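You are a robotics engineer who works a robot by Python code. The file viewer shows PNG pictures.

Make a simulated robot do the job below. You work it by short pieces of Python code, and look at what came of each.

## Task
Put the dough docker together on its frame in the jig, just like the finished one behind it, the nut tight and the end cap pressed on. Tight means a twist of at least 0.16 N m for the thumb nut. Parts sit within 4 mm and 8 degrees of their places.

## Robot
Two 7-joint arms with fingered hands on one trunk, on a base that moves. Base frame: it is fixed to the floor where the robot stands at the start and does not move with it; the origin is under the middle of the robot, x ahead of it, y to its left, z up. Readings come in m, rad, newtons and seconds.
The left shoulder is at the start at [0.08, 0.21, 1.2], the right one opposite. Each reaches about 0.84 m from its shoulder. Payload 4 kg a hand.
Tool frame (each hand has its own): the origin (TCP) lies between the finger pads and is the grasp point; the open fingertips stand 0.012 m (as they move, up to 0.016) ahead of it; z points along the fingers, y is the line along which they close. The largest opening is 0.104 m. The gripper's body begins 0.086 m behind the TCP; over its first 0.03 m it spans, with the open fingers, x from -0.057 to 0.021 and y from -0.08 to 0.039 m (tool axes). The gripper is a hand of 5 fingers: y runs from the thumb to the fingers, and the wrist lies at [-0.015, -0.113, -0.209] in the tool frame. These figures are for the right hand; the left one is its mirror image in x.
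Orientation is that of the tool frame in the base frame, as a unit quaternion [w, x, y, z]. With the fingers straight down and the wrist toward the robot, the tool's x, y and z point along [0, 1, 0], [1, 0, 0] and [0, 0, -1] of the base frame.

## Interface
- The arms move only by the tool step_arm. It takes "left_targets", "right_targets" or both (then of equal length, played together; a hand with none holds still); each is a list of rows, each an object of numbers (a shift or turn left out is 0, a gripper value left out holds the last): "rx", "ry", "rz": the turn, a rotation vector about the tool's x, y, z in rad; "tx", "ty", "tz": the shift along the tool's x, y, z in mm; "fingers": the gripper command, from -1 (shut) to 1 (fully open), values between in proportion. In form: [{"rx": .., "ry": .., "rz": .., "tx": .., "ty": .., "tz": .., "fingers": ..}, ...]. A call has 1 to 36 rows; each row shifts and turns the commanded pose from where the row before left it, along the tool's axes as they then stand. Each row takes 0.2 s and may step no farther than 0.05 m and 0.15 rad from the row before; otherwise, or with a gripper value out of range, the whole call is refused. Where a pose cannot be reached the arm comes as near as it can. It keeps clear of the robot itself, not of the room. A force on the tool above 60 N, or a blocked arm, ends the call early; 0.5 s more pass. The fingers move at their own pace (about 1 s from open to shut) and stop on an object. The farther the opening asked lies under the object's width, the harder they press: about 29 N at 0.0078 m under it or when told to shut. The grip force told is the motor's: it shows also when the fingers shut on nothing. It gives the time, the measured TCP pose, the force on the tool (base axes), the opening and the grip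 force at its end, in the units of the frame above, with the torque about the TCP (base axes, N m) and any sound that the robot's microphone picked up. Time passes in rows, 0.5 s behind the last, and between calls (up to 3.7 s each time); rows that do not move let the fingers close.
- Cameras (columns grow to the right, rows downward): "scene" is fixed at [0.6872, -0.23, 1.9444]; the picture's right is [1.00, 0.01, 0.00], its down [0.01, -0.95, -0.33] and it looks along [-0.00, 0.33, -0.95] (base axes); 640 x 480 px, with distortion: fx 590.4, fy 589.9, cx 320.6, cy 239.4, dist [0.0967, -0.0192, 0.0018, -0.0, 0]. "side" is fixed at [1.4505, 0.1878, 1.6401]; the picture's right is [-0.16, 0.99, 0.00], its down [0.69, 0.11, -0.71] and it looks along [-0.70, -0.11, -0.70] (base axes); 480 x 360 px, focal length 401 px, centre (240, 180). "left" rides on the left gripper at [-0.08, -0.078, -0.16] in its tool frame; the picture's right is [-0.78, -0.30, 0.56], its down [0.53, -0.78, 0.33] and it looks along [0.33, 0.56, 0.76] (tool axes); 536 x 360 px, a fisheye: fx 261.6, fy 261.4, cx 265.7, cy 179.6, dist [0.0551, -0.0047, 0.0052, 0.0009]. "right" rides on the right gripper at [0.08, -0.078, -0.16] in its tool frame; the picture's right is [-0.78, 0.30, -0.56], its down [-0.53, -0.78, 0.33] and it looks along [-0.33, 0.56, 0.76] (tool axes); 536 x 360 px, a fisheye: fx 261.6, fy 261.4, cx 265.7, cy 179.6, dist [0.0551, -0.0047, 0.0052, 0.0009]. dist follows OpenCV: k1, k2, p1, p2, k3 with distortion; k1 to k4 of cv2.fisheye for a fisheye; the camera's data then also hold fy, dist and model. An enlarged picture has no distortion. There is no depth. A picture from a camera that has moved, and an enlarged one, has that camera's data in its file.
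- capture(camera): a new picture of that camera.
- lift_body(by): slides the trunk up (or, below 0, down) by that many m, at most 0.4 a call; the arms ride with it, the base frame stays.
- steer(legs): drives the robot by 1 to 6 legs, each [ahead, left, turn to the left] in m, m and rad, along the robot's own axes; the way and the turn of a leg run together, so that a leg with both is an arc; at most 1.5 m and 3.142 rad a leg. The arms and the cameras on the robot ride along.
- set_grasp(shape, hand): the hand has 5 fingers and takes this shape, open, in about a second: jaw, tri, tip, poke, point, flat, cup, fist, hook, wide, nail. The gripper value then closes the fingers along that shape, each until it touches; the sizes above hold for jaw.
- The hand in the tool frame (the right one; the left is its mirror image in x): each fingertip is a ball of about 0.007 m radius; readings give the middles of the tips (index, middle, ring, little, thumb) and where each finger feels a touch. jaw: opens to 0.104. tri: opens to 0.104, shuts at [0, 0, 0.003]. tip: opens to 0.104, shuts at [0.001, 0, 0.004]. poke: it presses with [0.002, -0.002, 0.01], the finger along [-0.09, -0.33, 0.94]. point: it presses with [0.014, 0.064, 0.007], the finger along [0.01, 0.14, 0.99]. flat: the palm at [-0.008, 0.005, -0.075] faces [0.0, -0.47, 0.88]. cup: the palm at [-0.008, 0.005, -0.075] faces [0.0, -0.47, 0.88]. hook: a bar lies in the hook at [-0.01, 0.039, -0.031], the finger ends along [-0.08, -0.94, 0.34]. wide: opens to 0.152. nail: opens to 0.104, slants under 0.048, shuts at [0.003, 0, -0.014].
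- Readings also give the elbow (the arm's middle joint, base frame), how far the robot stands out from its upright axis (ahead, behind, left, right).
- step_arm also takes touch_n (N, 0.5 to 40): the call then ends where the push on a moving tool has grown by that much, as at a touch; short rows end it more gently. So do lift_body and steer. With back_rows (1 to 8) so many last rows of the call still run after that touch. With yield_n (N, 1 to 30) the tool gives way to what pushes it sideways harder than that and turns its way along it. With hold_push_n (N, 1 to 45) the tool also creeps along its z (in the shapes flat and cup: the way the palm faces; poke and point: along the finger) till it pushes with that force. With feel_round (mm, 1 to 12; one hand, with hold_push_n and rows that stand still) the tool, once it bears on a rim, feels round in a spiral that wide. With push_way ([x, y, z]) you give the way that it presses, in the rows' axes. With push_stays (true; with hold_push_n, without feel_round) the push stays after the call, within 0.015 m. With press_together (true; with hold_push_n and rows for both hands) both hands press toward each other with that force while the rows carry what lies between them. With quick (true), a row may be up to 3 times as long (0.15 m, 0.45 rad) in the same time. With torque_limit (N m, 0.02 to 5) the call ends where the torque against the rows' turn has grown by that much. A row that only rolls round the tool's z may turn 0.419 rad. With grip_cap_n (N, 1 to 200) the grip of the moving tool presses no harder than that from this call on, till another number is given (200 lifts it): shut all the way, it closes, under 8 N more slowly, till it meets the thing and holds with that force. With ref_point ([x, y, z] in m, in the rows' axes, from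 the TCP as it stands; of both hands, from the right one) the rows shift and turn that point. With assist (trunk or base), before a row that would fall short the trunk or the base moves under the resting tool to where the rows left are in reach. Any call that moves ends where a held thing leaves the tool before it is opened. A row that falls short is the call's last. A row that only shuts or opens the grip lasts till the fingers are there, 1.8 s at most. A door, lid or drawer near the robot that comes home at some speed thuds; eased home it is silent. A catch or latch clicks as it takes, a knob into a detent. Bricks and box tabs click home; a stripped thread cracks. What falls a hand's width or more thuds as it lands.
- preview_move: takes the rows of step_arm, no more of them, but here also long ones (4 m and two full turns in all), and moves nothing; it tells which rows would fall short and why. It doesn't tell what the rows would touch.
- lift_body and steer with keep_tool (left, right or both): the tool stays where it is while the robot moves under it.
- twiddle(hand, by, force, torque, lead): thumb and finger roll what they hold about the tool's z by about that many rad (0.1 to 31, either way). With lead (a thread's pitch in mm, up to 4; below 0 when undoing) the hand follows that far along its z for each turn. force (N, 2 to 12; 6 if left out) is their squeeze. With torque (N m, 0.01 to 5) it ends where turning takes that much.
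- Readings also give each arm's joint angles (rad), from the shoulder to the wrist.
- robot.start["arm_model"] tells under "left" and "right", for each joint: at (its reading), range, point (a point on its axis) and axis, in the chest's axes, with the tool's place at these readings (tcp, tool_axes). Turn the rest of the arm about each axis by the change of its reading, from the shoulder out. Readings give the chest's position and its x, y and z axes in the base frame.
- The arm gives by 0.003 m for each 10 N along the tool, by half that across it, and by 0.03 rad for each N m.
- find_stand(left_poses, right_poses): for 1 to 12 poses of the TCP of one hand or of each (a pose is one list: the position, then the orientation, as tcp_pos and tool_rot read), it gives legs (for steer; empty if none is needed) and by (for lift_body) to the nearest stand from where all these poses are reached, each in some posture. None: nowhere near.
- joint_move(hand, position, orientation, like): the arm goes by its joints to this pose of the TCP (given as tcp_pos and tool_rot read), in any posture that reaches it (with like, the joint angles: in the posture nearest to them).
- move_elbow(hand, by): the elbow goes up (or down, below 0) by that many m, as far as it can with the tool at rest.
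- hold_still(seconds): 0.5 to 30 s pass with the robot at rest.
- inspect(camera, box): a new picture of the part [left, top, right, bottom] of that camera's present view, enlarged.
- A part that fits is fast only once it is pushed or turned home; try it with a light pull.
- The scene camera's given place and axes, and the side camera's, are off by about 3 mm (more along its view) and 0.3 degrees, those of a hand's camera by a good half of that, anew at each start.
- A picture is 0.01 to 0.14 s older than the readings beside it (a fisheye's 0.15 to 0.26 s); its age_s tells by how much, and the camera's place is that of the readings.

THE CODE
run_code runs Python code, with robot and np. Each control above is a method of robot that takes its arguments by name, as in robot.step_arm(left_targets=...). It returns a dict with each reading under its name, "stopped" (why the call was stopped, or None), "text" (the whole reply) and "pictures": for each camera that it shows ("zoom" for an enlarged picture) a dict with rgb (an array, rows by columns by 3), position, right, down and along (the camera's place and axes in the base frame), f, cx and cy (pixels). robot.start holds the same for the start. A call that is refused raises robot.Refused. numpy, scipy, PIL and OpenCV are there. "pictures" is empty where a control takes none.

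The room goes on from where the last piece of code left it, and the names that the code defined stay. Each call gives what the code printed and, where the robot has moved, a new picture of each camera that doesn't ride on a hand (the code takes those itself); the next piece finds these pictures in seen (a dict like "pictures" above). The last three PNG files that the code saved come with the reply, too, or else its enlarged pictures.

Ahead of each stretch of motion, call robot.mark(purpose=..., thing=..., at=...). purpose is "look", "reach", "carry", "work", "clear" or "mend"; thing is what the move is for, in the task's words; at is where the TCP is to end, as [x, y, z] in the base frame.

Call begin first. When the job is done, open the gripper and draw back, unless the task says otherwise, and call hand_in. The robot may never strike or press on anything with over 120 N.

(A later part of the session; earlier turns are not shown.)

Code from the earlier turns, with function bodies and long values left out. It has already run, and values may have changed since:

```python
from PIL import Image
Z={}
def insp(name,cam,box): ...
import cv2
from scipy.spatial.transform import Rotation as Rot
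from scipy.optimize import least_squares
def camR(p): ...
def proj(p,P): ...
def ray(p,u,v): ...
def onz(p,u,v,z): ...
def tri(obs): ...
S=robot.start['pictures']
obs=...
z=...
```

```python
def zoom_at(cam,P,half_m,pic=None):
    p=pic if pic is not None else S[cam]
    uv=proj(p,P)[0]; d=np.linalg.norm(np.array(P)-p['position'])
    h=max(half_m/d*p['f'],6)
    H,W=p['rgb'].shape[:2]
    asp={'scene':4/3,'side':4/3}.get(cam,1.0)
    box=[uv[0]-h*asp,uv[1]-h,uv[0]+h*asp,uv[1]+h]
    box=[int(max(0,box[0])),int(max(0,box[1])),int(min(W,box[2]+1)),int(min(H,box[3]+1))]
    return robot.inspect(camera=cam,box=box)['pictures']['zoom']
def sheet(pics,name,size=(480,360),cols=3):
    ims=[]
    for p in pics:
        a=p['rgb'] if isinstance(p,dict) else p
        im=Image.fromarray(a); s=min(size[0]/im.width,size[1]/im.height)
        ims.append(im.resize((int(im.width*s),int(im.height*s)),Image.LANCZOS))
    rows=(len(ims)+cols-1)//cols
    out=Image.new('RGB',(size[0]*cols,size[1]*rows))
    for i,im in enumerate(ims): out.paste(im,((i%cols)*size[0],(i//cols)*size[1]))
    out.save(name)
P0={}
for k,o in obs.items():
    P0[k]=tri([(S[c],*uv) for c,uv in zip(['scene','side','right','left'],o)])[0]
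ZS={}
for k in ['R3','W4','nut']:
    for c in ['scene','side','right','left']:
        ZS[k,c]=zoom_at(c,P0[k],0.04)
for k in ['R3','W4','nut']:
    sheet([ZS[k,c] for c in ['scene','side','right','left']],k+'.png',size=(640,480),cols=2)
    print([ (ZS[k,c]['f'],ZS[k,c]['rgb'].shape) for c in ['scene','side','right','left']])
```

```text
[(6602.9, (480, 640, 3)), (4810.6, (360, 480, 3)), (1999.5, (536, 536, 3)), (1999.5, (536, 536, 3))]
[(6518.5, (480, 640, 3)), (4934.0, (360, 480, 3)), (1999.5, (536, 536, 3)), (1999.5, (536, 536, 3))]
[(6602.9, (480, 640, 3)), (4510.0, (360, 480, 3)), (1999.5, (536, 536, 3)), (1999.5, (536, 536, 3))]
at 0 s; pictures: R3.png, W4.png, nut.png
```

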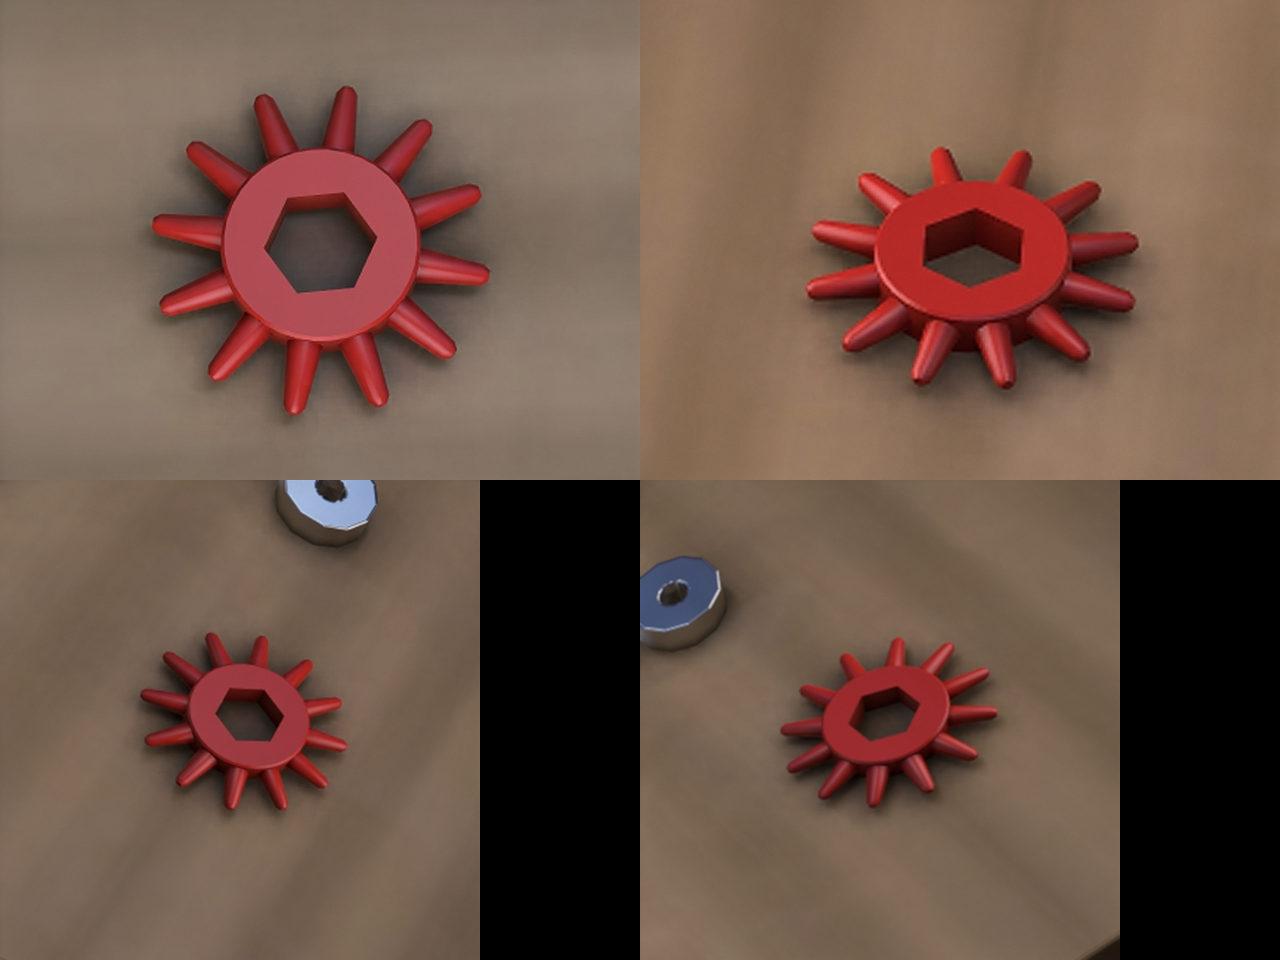

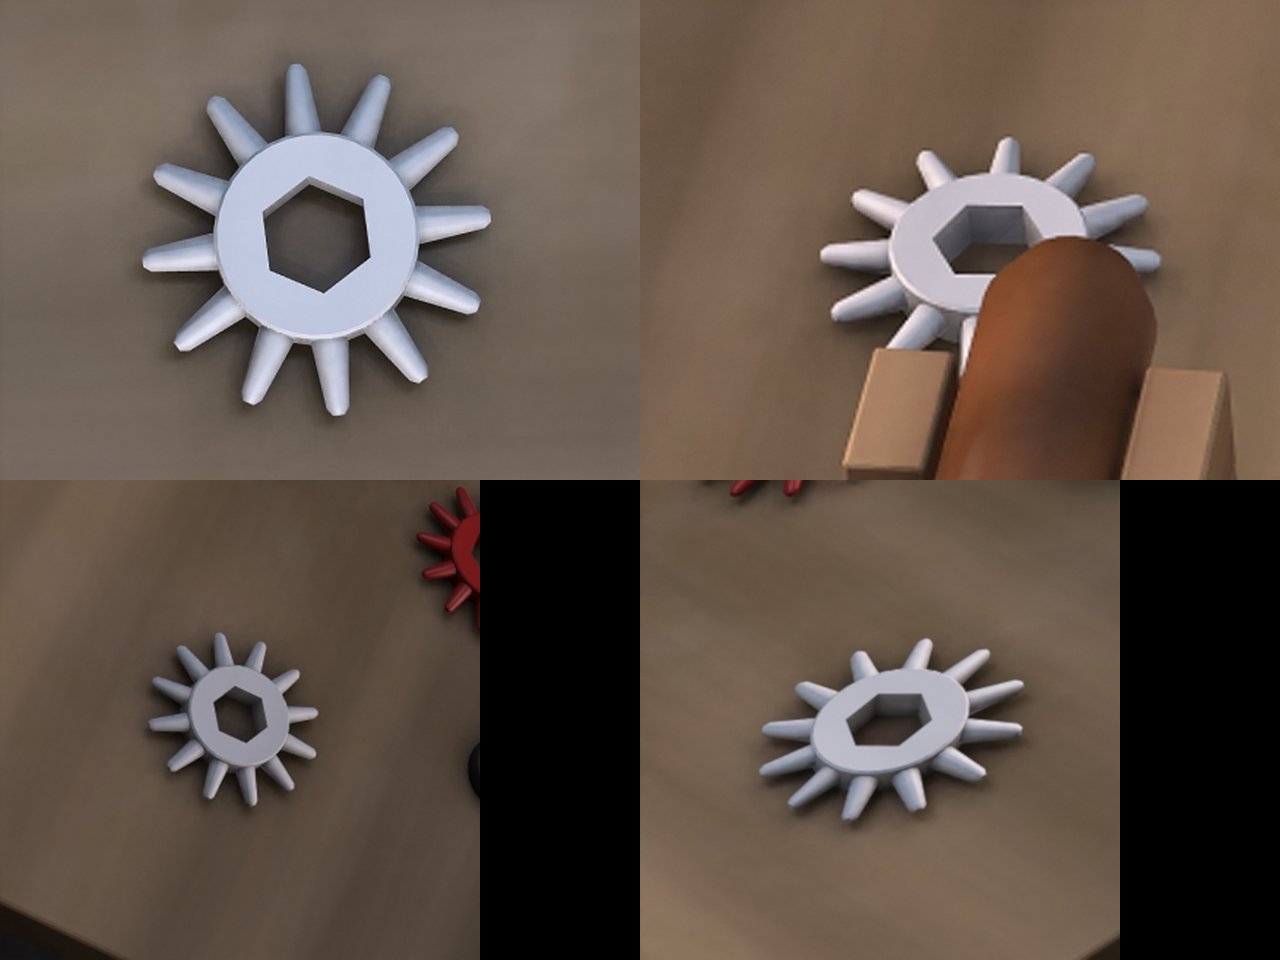

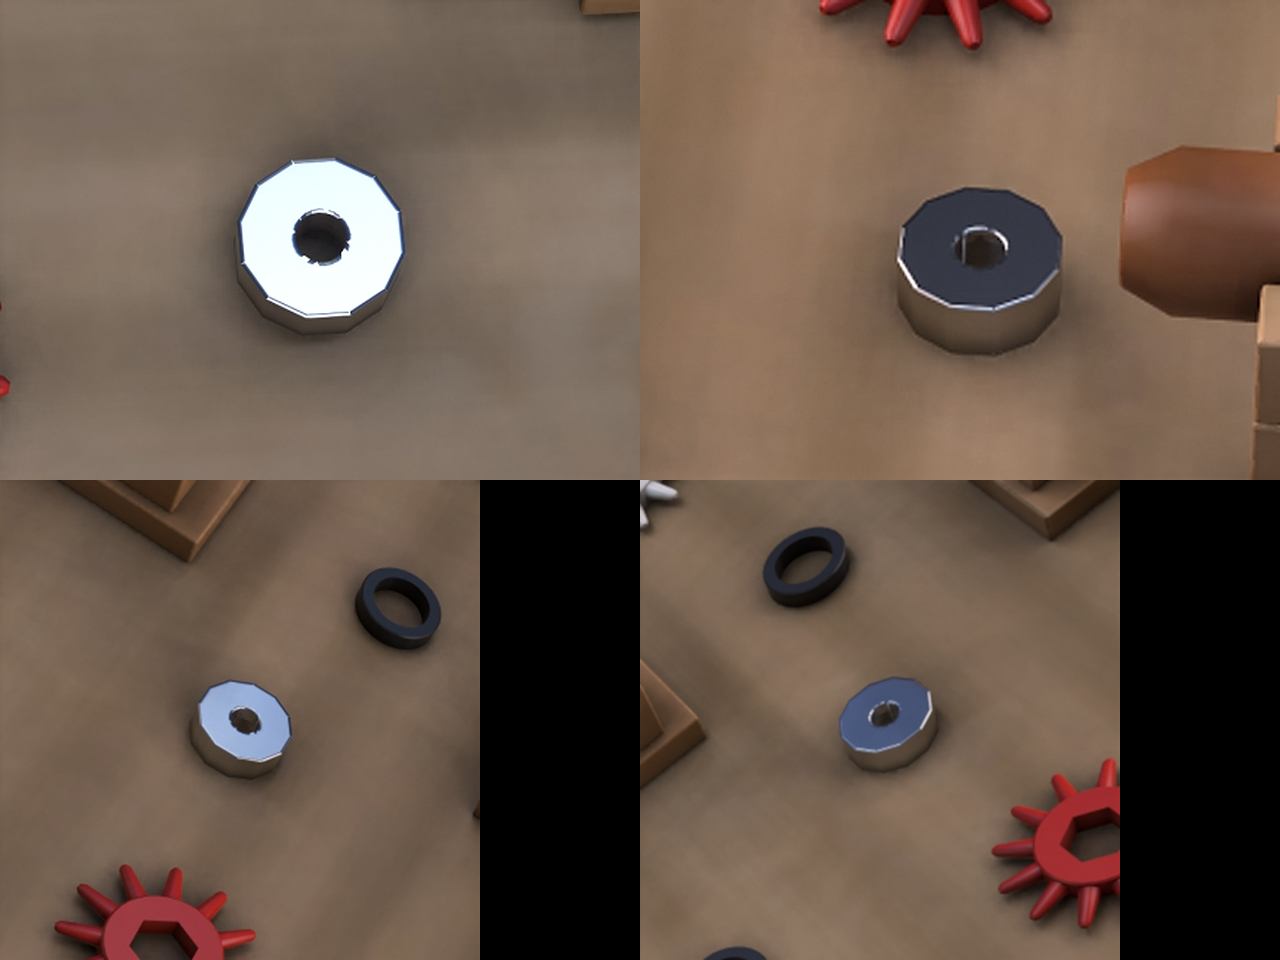

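```python
import time
from scipy import ndimage as ndi
from PIL import ImageDraw
CAL={c:np.zeros(6) for c in ['scene','side','right','left']}   # rotvec (cam axes), shift (cam axes)
def cpose(p,cal=None):
    R=camR(p); c=(CAL[p['cam']] if cal is None else cal)
    return Rot.from_rotvec(c[:3]).as_matrix()@R, np.array(p['position'])+R.T@c[3:]
def pj(p,P,cal=None):
    R,C=cpose(p,cal); X=(np.atleast_2d(P)-C)@R.T
    return np.stack([p['f']*X[:,0]/X[:,2]+p['cx']-0.5,p['f']*X[:,1]/X[:,2]+p['cy']-0.5],1)
def zray(p,u,v,cal=None):
    R,C=cpose(p,cal); d=R.T@np.array([(u+0.5-p['cx'])/p['f'],(v+0.5-p['cy'])/p['f'],1]); return C,d/np.linalg.norm(d)
def zonz(p,u,v,z):
    C,d=zray(p,u,v); return C+d*(z-C[2])/d[2]
def ztri(obs):
    A=np.zeros((3,3));b=np.zeros(3);rs=[zray(*o) for o in obs]
    for C,d in rs:
        M=np.eye(3)-np.outer(d,d);A+=M;b+=M@C
    P=np.linalg.solve(A,b); return P,np.array([np.linalg.norm(np.cross(P-C,d)) for C,d in rs])
def zoom(cam,P,half_m,pic=None):
    p=pic if pic is not None else S[cam]
    uv=proj(p,P)[0]; H,W=p['rgb'].shape[:2]
    if not(0<uv[0]<W and 0<uv[1]<H): return None
    z=zoom_at(cam,P,half_m,p); z=dict(z); z['cam']=cam; return z
def prep(p,sig=1.0):
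    if 'sm' not in p: p['sm']=np.stack([ndi.gaussian_filter(np.sqrt(p['rgb'][...,i].astype(np.float32)*255),sig) for i in range(3)],-1)
    return p['sm']
def find_edges(p,uv,n,k,thr=2.0):
    im=prep(p); H,W=im.shape[:2]
    s=np.arange(-k-1,k+1.01,0.5)
    X=uv[:,0,None]+n[:,0,None]*s; Y=uv[:,1,None]+n[:,1,None]*s
    ok=(X.min(1)>1)&(X.max(1)<W-2)&(Y.min(1)>1)&(Y.max(1)<H-2)
    prof=0
    for t in (-1,0,1):
        prof=prof+np.stack([ndi.map_coordinates(im[...,i],[Y+t*n[:,0,None],X-t*n[:,1,None]],order=1,mode='nearest') for i in range(3)],-1)/3
    g=np.linalg.norm(prof[:,2:]-prof[:,:-2],axis=-1); ss=s[1:-1]
    gw=g*np.exp(-0.5*(ss/(k*0.9))**2)
    loc=np.zeros_like(g,bool); loc[:,1:-1]=(g[:,1:-1]>=g[:,:-2])&(g[:,1:-1]>=g[:,2:])
    gw=np.where(loc,gw,0); i=np.clip(gw.argmax(1),1,len(ss)-2); r=np.arange(len(i))
    a,b,c=g[r,i-1],g[r,i],g[r,i+1]
    d=ss[i]+0.5*np.clip(0.5*(a-c)/np.minimum(a-2*b+c,-1e-6),-1,1)
    ok&=(gw.max(1)>0)&(b>thr)
    return d,ok,b
def circ(r,z,n=48,a0=0,a1=2*np.pi):
    a=a0+(np.arange(n)+0.5)/n*(a1-a0)
    return np.stack([r*np.cos(a),r*np.sin(a),np.full(n,z)],1),np.stack([-np.sin(a),np.cos(a),0*a],1)
def poly(rc,z,m,ph=0,n=8):
    P=[];T=[]
    for i in range(m):
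        a,b=ph+i*2*np.pi/m,ph+(i+1)*2*np.pi/m
        A=np.array([rc*np.cos(a),rc*np.sin(a),z]);B=np.array([rc*np.cos(b),rc*np.sin(b),z])
        t=np.linspace(0.15,0.85,n)[:,None]; P.append(A+(B-A)*t);T.append(np.tile((B-A)/np.linalg.norm(B-A),(n,1)))
    return np.vstack(P),np.vstack(T)
def cat(*l): return np.vstack([a[0] for a in l]),np.vstack([a[1] for a in l])
def pose_R(x): return (Rot.from_rotvec([x[3],x[4],0])*Rot.from_rotvec([0,0,x[5]])).as_matrix()
# part frames: origin in the middle of the top face, z up, hex corner on +x
DIM={'hex':0.0098,'hub':0.0167,'wt':0.010,'s0':0.0029,'s1':0.0019,'tip':0.029}
def m_wheel(cam,D,ph):
    L=[poly(D['hex'],0,6)]
    P=[];T=[]
    for i in range(12):
        a=ph+i*np.pi/6; ax=np.array([np.cos(a),np.sin(a),0])
        s=np.linspace(0.0205,0.027,4); rho=D['s0']+(D['s1']-D['s0'])*(s-0.02)/0.007
        c=s[:,None]*ax+[0,0,-D['wt']/2]; v=cam-c[1]; w=np.cross(ax,v); w/=np.linalg.norm(w)
        for sg in (1,-1): P.append(c+sg*rho[:,None]*w); T.append(np.tile(ax,(4,1)))
    L.append((np.vstack(P),np.vstack(T)))
    return cat(*L)
def model_pts(p,mf,x,D,cal=None):
    R=pose_R(x); C=cpose(p,cal)[1]
    P,T=mf(R.T@(C-x[:3]),D); return P@R.T+x[:3],T@R.T
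def measure(p,mf,x,D,k_m,thr=2.0):
    P,T=model_pts(p,mf,x,D); uv=pj(p,P); t=pj(p,P+T*1e-4)-uv; t/=np.linalg.norm(t,axis=1)[:,None]+1e-12
    n=np.stack([-t[:,1],t[:,0]],1); sc=p['f']/((x[:3]-cpose(p)[1])@cpose(p)[0][2])
    d,ok,g=find_edges(p,uv,n,max(2.0,k_m*sc),thr)
    if 'mask' in p:
        ok&=~p['mask'][np.clip(uv[:,1].astype(int),0,p['mask'].shape[0]-1),np.clip(uv[:,0].astype(int),0,p['mask'].shape[1]-1)]
    return dict(q=uv+n*d[:,None],n=n,ok=ok,sc=sc)
def resid(p,mf,x,D,m,cal=None):
    P,_=model_pts(p,mf,x,D,cal); return (((pj(p,P,cal)-m['q'])*m['n']).sum(1)/m['sc']*1000)[m['ok']]
def fit(pics,mf,x0,D=None,free=(0,1,5),dfree=(),ks=(0.002,0.001,0.0006,0.0004),prior=None,thr=2.0):
    D=dict(DIM if D is None else D); x=np.array(x0,float); free=list(free)
    sc=np.array([1e-3]*3+[0.03]*3)
    for k in ks:
        ms=[measure(p,mf,x,D,k,thr) for p in pics]
        def un(v):
            y=x.copy(); y[free]+=v[:len(free)]*sc[free]; E=dict(D)
            for j,d in enumerate(dfree): E[d]=D[d]+v[len(free)+j]*1e-3
            return y,E
        def f(v):
            y,E=un(v); r=[resid(p,mf,y,E,m) for p,m in zip(pics,ms)]+[v*1e-3]
            if prior is not None: r.append(prior(y))
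            return np.concatenate(r)
        s=least_squares(f,np.zeros(len(free)+len(dfree)),loss='cauchy',f_scale=max(k*250,0.08))
        x,D=un(s.x)
    rs=[resid(p,mf,x,D,m) for p,m in zip(pics,ms)]
    q=[(int((abs(r)<0.15).sum()),len(m['ok']),round(float(np.median(abs(r))),3) if len(r) else None) for r,m in zip(rs,ms)]
    return x,D,q,ms
def overlay(p,items,up=1):
    im=Image.fromarray(p['rgb']).resize((p['rgb'].shape[1]*up,p['rgb'].shape[0]*up),Image.BICUBIC); dr=ImageDraw.Draw(im)
    for it,col in zip(items,[(0,255,0),(0,255,255),(255,0,255),(255,255,0)]*5):
        P=model_pts(p,*it)[0] if isinstance(it,tuple) else it
        for u,v in (pj(p,P)+0.5)*up: dr.ellipse([u-1,v-1,u+1,v+1],fill=col)
    return np.array(im)
mR=lambda c,D:m_wheel(c,D,np.pi/12)
mW=lambda c,D:m_wheel(c,D,0)
def score(p,mf,x,D):
    P,T=model_pts(p,mf,x,D); uv=pj(p,P); t=pj(p,P+T*1e-4)-uv; t/=np.linalg.norm(t,axis=1)[:,None]+1e-12
    n=np.stack([-t[:,1],t[:,0]],1); im=prep(p); H,W=im.shape[:2]
    sc=p['f']/np.linalg.norm(x[:3]-cpose(p)[1]); h=max(1.5,0.0005*sc)
    a=np.round(uv+n*h).astype(int); b=np.round(uv-n*h).astype(int)
    g=np.linalg.norm(im[np.clip(a[:,1],0,H-1),np.clip(a[:,0],0,W-1)]-im[np.clip(b[:,1],0,H-1),np.clip(b[:,0],0,W-1)],axis=1)
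    return np.sqrt(g).mean()
def coarse(p,mf,x0,D=None,rng=0.008,step=0.001,yaws=(0,)):
    D=DIM if D is None else D
    im=prep(p); H,W=im.shape[:2]; best=(-1,None); g1=np.arange(-rng,rng+1e-9,step); gx,gy=[a.ravel() for a in np.meshgrid(g1,g1)]
    for yw in yaws:
        x=np.array(x0,float); x[5]+=yw
        P,T=model_pts(p,mf,x,D); uv=pj(p,P); t=pj(p,P+T*1e-4)-uv; t/=np.linalg.norm(t,axis=1)[:,None]+1e-12
        n=np.stack([-t[:,1],t[:,0]],1); sc=p['f']/np.linalg.norm(x[:3]-cpose(p)[1]); h=max(1.5,0.6*step*sc)
        sh=pj(p,x[:3]+np.stack([gx,gy,0*gx],1))-pj(p,x[:3])
        a=np.round(uv[None]+sh[:,None]+n*h).astype(int); b=np.round(uv[None]+sh[:,None]-n*h).astype(int)
        g=np.linalg.norm(im[np.clip(a[...,1],0,H-1),np.clip(a[...,0],0,W-1)]-im[np.clip(b[...,1],0,H-1),np.clip(b[...,0],0,W-1)],axis=-1)
        s=np.sqrt(g).mean(1); i=s.argmax()
        if s[i]>best[0]: y=x.copy(); y[0]+=gx[i]; y[1]+=gy[i]; best=(s[i],y)
    return best[1]
CAMS=['scene','side','right','left']
WH=['R1','R2','R3','R4','W1','W2','W3','W4']
ZS={};XW={}
for k in WH:
    for c in CAMS:
        ZS[k,c]=zoom(c,P0[k],0.04)
        mf=mR if k[0]=='R' else mW
        x=coarse(ZS[k,c],mf,[P0[k][0],P0[k][1],0.86,0,0,0],rng=0.014,yaws=np.radians(np.arange(0,60,2.5)))
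        x,D,q,_=fit([ZS[k,c]],mf,x,ks=(0.001,0.0006,0.0004),dfree=('hex','s0','s1'))
        XW[k,c]=x
        print(k,c,x[:2],round(np.degrees(x[5]),2),q,[round(D[a]*1000,2) for a in ('hex','s0','s1')])
sheet([overlay(ZS[k,c],[(mR if k[0]=='R' else mW,XW[k,c],DIM)]) for k in ['R3','W1','W2'] for c in CAMS],'a.png',size=(400,360),cols=4)
```

```text
R1 scene [0.6378 0.3176] 50.44 [(123, 144, 0.053)] [np.float64(9.68), np.float64(2.66), np.float64(1.89)]
R1 side [0.6419 0.322 ] 50.29 [(83, 144, 0.079)] [np.float64(9.59), np.float64(2.63), np.float64(1.9)]
R1 right [0.6383 0.3193] 50.42 [(105, 144, 0.07)] [np.float64(9.58), np.float64(2.66), np.float64(1.88)]
R1 left [0.6377 0.3161] 50.08 [(93, 144, 0.072)] [np.float64(9.69), np.float64(2.66), np.float64(1.87)]
R2 scene [0.738  0.2627] 47.18 [(132, 144, 0.052)] [np.float64(9.66), np.float64(2.66), np.float64(1.9)]
R2 side [0.7414 0.2671] 47.2 [(83, 144, 0.057)] [np.float64(9.56), np.float64(2.58), np.float64(1.9)]
R2 right [0.7385 0.2644] 47.14 [(96, 144, 0.077)] [np.float64(9.73), np.float64(2.67), np.float64(1.88)]
R2 left [0.7378 0.2605] 46.72 [(87, 144, 0.099)] [np.float64(9.72), np.float64(2.61), np.float64(1.86)]
R3 scene [0.6854 0.0561] 6.09 [(144, 144, 0.031)] [np.float64(9.65), np.float64(2.65), np.float64(1.9)]
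R3 side [0.6893 0.0611] 6.09 [(98, 144, 0.069)] [np.float64(9.57), np.float64(2.62), np.float64(1.89)]
R3 right [0.6857 0.0578] 6.02 [(105, 144, 0.063)] [np.float64(9.54), np.float64(2.64), np.float64(1.86)]
R3 left [0.684  0.0538] 5.69 [(99, 144, 0.063)] [np.float64(9.75), np.float64(2.66), np.float64(1.86)]
R4 scene [ 0.7919 -0.1306] 2.9 [(143, 144, 0.026)] [np.float64(9.67), np.float64(2.68), np.float64(1.92)]
R4 side [ 0.7952 -0.1251] 2.85 [(106, 144, 0.065)] [np.float64(9.79), np.float64(2.59), np.float64(1.88)]
R4 right [ 0.792  -0.1287] 2.73 [(97, 144, 0.075)] [np.float64(9.79), np.float64(2.67), np.float64(1.9)]
R4 left [ 0.7895 -0.1337] 2.49 [(94, 144, 0.082)] [np.float64(9.97), np.float64(2.71), np.float64(1.89)]
W1 scene [0.9849 0.338 ] 8.54 [(111, 144, 0.049)] [np.float64(9.66), np.float64(2.72), np.float64(1.92)]
W1 side [0.987  0.3414] 8.5 [(115, 144, 0.05)] [np.float64(9.79), np.float64(2.69), np.float64(1.86)]
W1 right [0.9856 0.3395] 8.56 [(75, 144, 0.106)] [np.float64(9.84), np.float64(2.72), np.float64(1.94)]
W1 left [0.9856 0.3339] 8.11 [(61, 144, 0.135)] [np.float64(9.28), np.float64(2.61), np.float64(1.75)]
W2 scene [1.0176 0.2263] 21.8 [(120, 144, 0.044)] [np.float64(9.59), np.float64(2.71), np.float64(1.91)]
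W2 side [1.0195 0.2298] 21.73 [(114, 144, 0.041)] [np.float64(9.77), np.float64(2.68), np.float64(1.86)]
W2 right [1.0181 0.2278] 21.79 [(75, 144, 0.101)] [np.float64(9.58), np.float64(2.75), np.float64(1.99)]
W2 left [1.0164 0.2221] 21.41 [(85, 144, 0.061)] [np.float64(9.42), np.float64(3.2), np.float64(2.38)]
W3 scene [0.9428 0.0882] 24.53 [(135, 144, 0.043)] [np.float64(9.66), np.float64(2.69), np.float64(1.91)]
W3 side [0.9448 0.0922] 24.46 [(109, 144, 0.061)] [np.float64(9.62), np.float64(2.67), np.float64(1.84)]
W3 right [0.9432 0.0897] 24.46 [(91, 144, 0.071)] [np.float64(9.22), np.float64(2.74), np.float64(1.9)]
W3 left [0.941  0.0846] 24.83 [(56, 144, 0.159)] [np.float64(9.56), np.float64(2.86), np.float64(1.86)]
W4 scene [ 0.6828 -0.076 ] 37.72 [(140, 144, 0.023)] [np.float64(9.65), np.float64(2.75), np.float64(1.93)]
W4 side [ 0.687  -0.0705] 37.46 [(61, 144, 0.1)] [np.float64(9.57), np.float64(2.7), np.float64(1.91)]
W4 right [ 0.683  -0.0742] 37.65 [(105, 144, 0.062)] [np.float64(9.48), np.float64(2.73), np.float64(1.92)]
W4 left [ 0.6805 -0.0785] 37.4 [(102, 144, 0.053)] [np.float64(9.8), np.float64(2.8), np.float64(1.97)]
at 0 s; pictures: a.png
```

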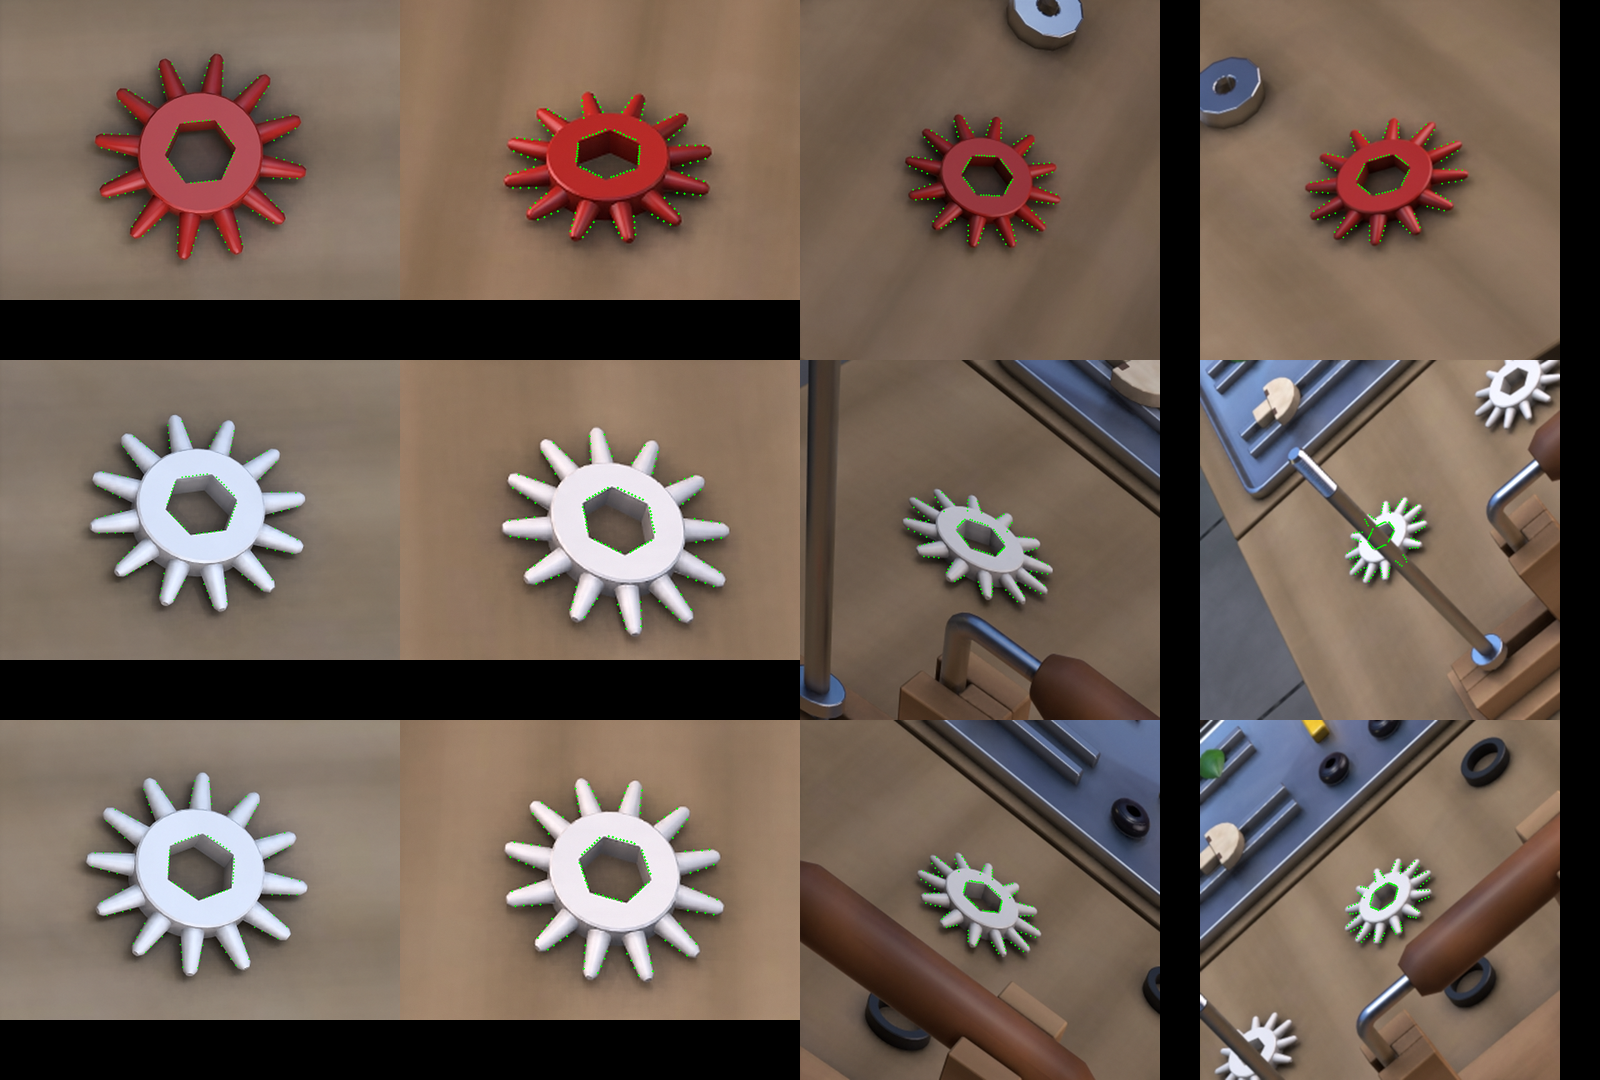

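```python
DIM.update(hex=0.00966,s0=0.0027,s1=0.0019)
for k in ['R3','R4','W3','W2']:
    x,D,q,_=fit([ZS[k,'side']],mR if k[0]=='R' else mW,XW[k,'side'],ks=(0.001,0.001,0.0006,0.0004),dfree=('hex','s0','s1','wt'))
    print(k,q,{a:round(float(D[a])*1000,2) for a in D})
rough={'rodtop':[(406,116),(343,184)],'collar':[(396,159),(332,233)],'sltop':[(497,367),(137,230)],'slbot':[(477,376),(147,265)],'cap':[(510,385),(133,283)],
'S1':[(336,231),(277,198)],'S2':[(441,208),(289,267)],'S3':[(406,282),(230,232)],'S4':[(514,244),(248,316)],'S5':[(341,409),(156,186)],'S7':[(483,413),(121,261)],'mcap':[(513,297),(176,218)]}
for k,o in rough.items():
    P0[k],res=tri([(S[c],*uv) for c,uv in zip(['scene','side'],o)]); print(k,P0[k],res)
P0['S6']=onz(S['scene'],435,407,0.856); print(P0['S6'])
for k in ['rodtop','collar','sltop','slbot','cap','S1','S2','S3','S4','S5','S6','S7','wa1','wa2','nut','mcap']:
    for c in CAMS: ZS[k,c]=zoom(c,P0[k],0.025)
def sh(keys,name): sheet([ZS[k,c] if ZS[k,c] is not None else np.zeros((10,10,3),np.uint8) for k in keys for c in CAMS],name,size=(440,360),cols=4)
sh(['rodtop','collar','wa1'],'a.png'); sh(['sltop','slbot','cap'],'b.png'); sh(['S1','S4','mcap'],'c.png')
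```

```text
R3 [(133, 144, 0.033)] {'hex': 9.56, 'hub': 16.7, 'wt': 8.89, 's0': 2.62, 's1': 1.9, 'tip': 29.0}
R4 [(141, 144, 0.029)] {'hex': 9.58, 'hub': 16.7, 'wt': 8.94, 's0': 2.58, 's1': 1.88, 'tip': 29.0}
W3 [(140, 144, 0.033)] {'hex': 9.59, 'hub': 16.7, 'wt': 8.62, 's0': 2.65, 's1': 1.83, 'tip': 29.0}
W2 [(144, 144, 0.02)] {'hex': 9.62, 'hub': 16.7, 'wt': 8.78, 's0': 2.67, 's1': 1.86, 'tip': 29.0}
rodtop [0.8314 0.3064 1.0459] [0.0007 0.0007]
collar [0.8338 0.3082 0.8829] [0.0008 0.0008]
sltop [ 0.9675 -0.1089  0.9772] [0.0001 0.0001]
slbot [ 0.9678 -0.109   0.8478] [0.0002 0.0002]
cap [ 1.022  -0.1232  0.8541] [0.0013 0.0013]
S1 [0.7144 0.1669 0.853 ] [0.002 0.002]
S2 [0.9235 0.2158 0.8519] [0.0005 0.0005]
S3 [0.8473 0.0637 0.8536] [0.0014 0.0014]
S4 [1.0578 0.1405 0.8544] [0.0006 0.0006]
S5 [ 0.7218 -0.1673  0.8522] [0.0023 0.0023]
S7 [ 0.9705 -0.1713  0.8528] [0.0013 0.0013]
mcap [ 0.9809 -0.0124  1.0503] [0.0001 0.0001]
[ 0.8878 -0.1641  0.856 ]
at 0 s; pictures: a.png, b.png, c.png
```

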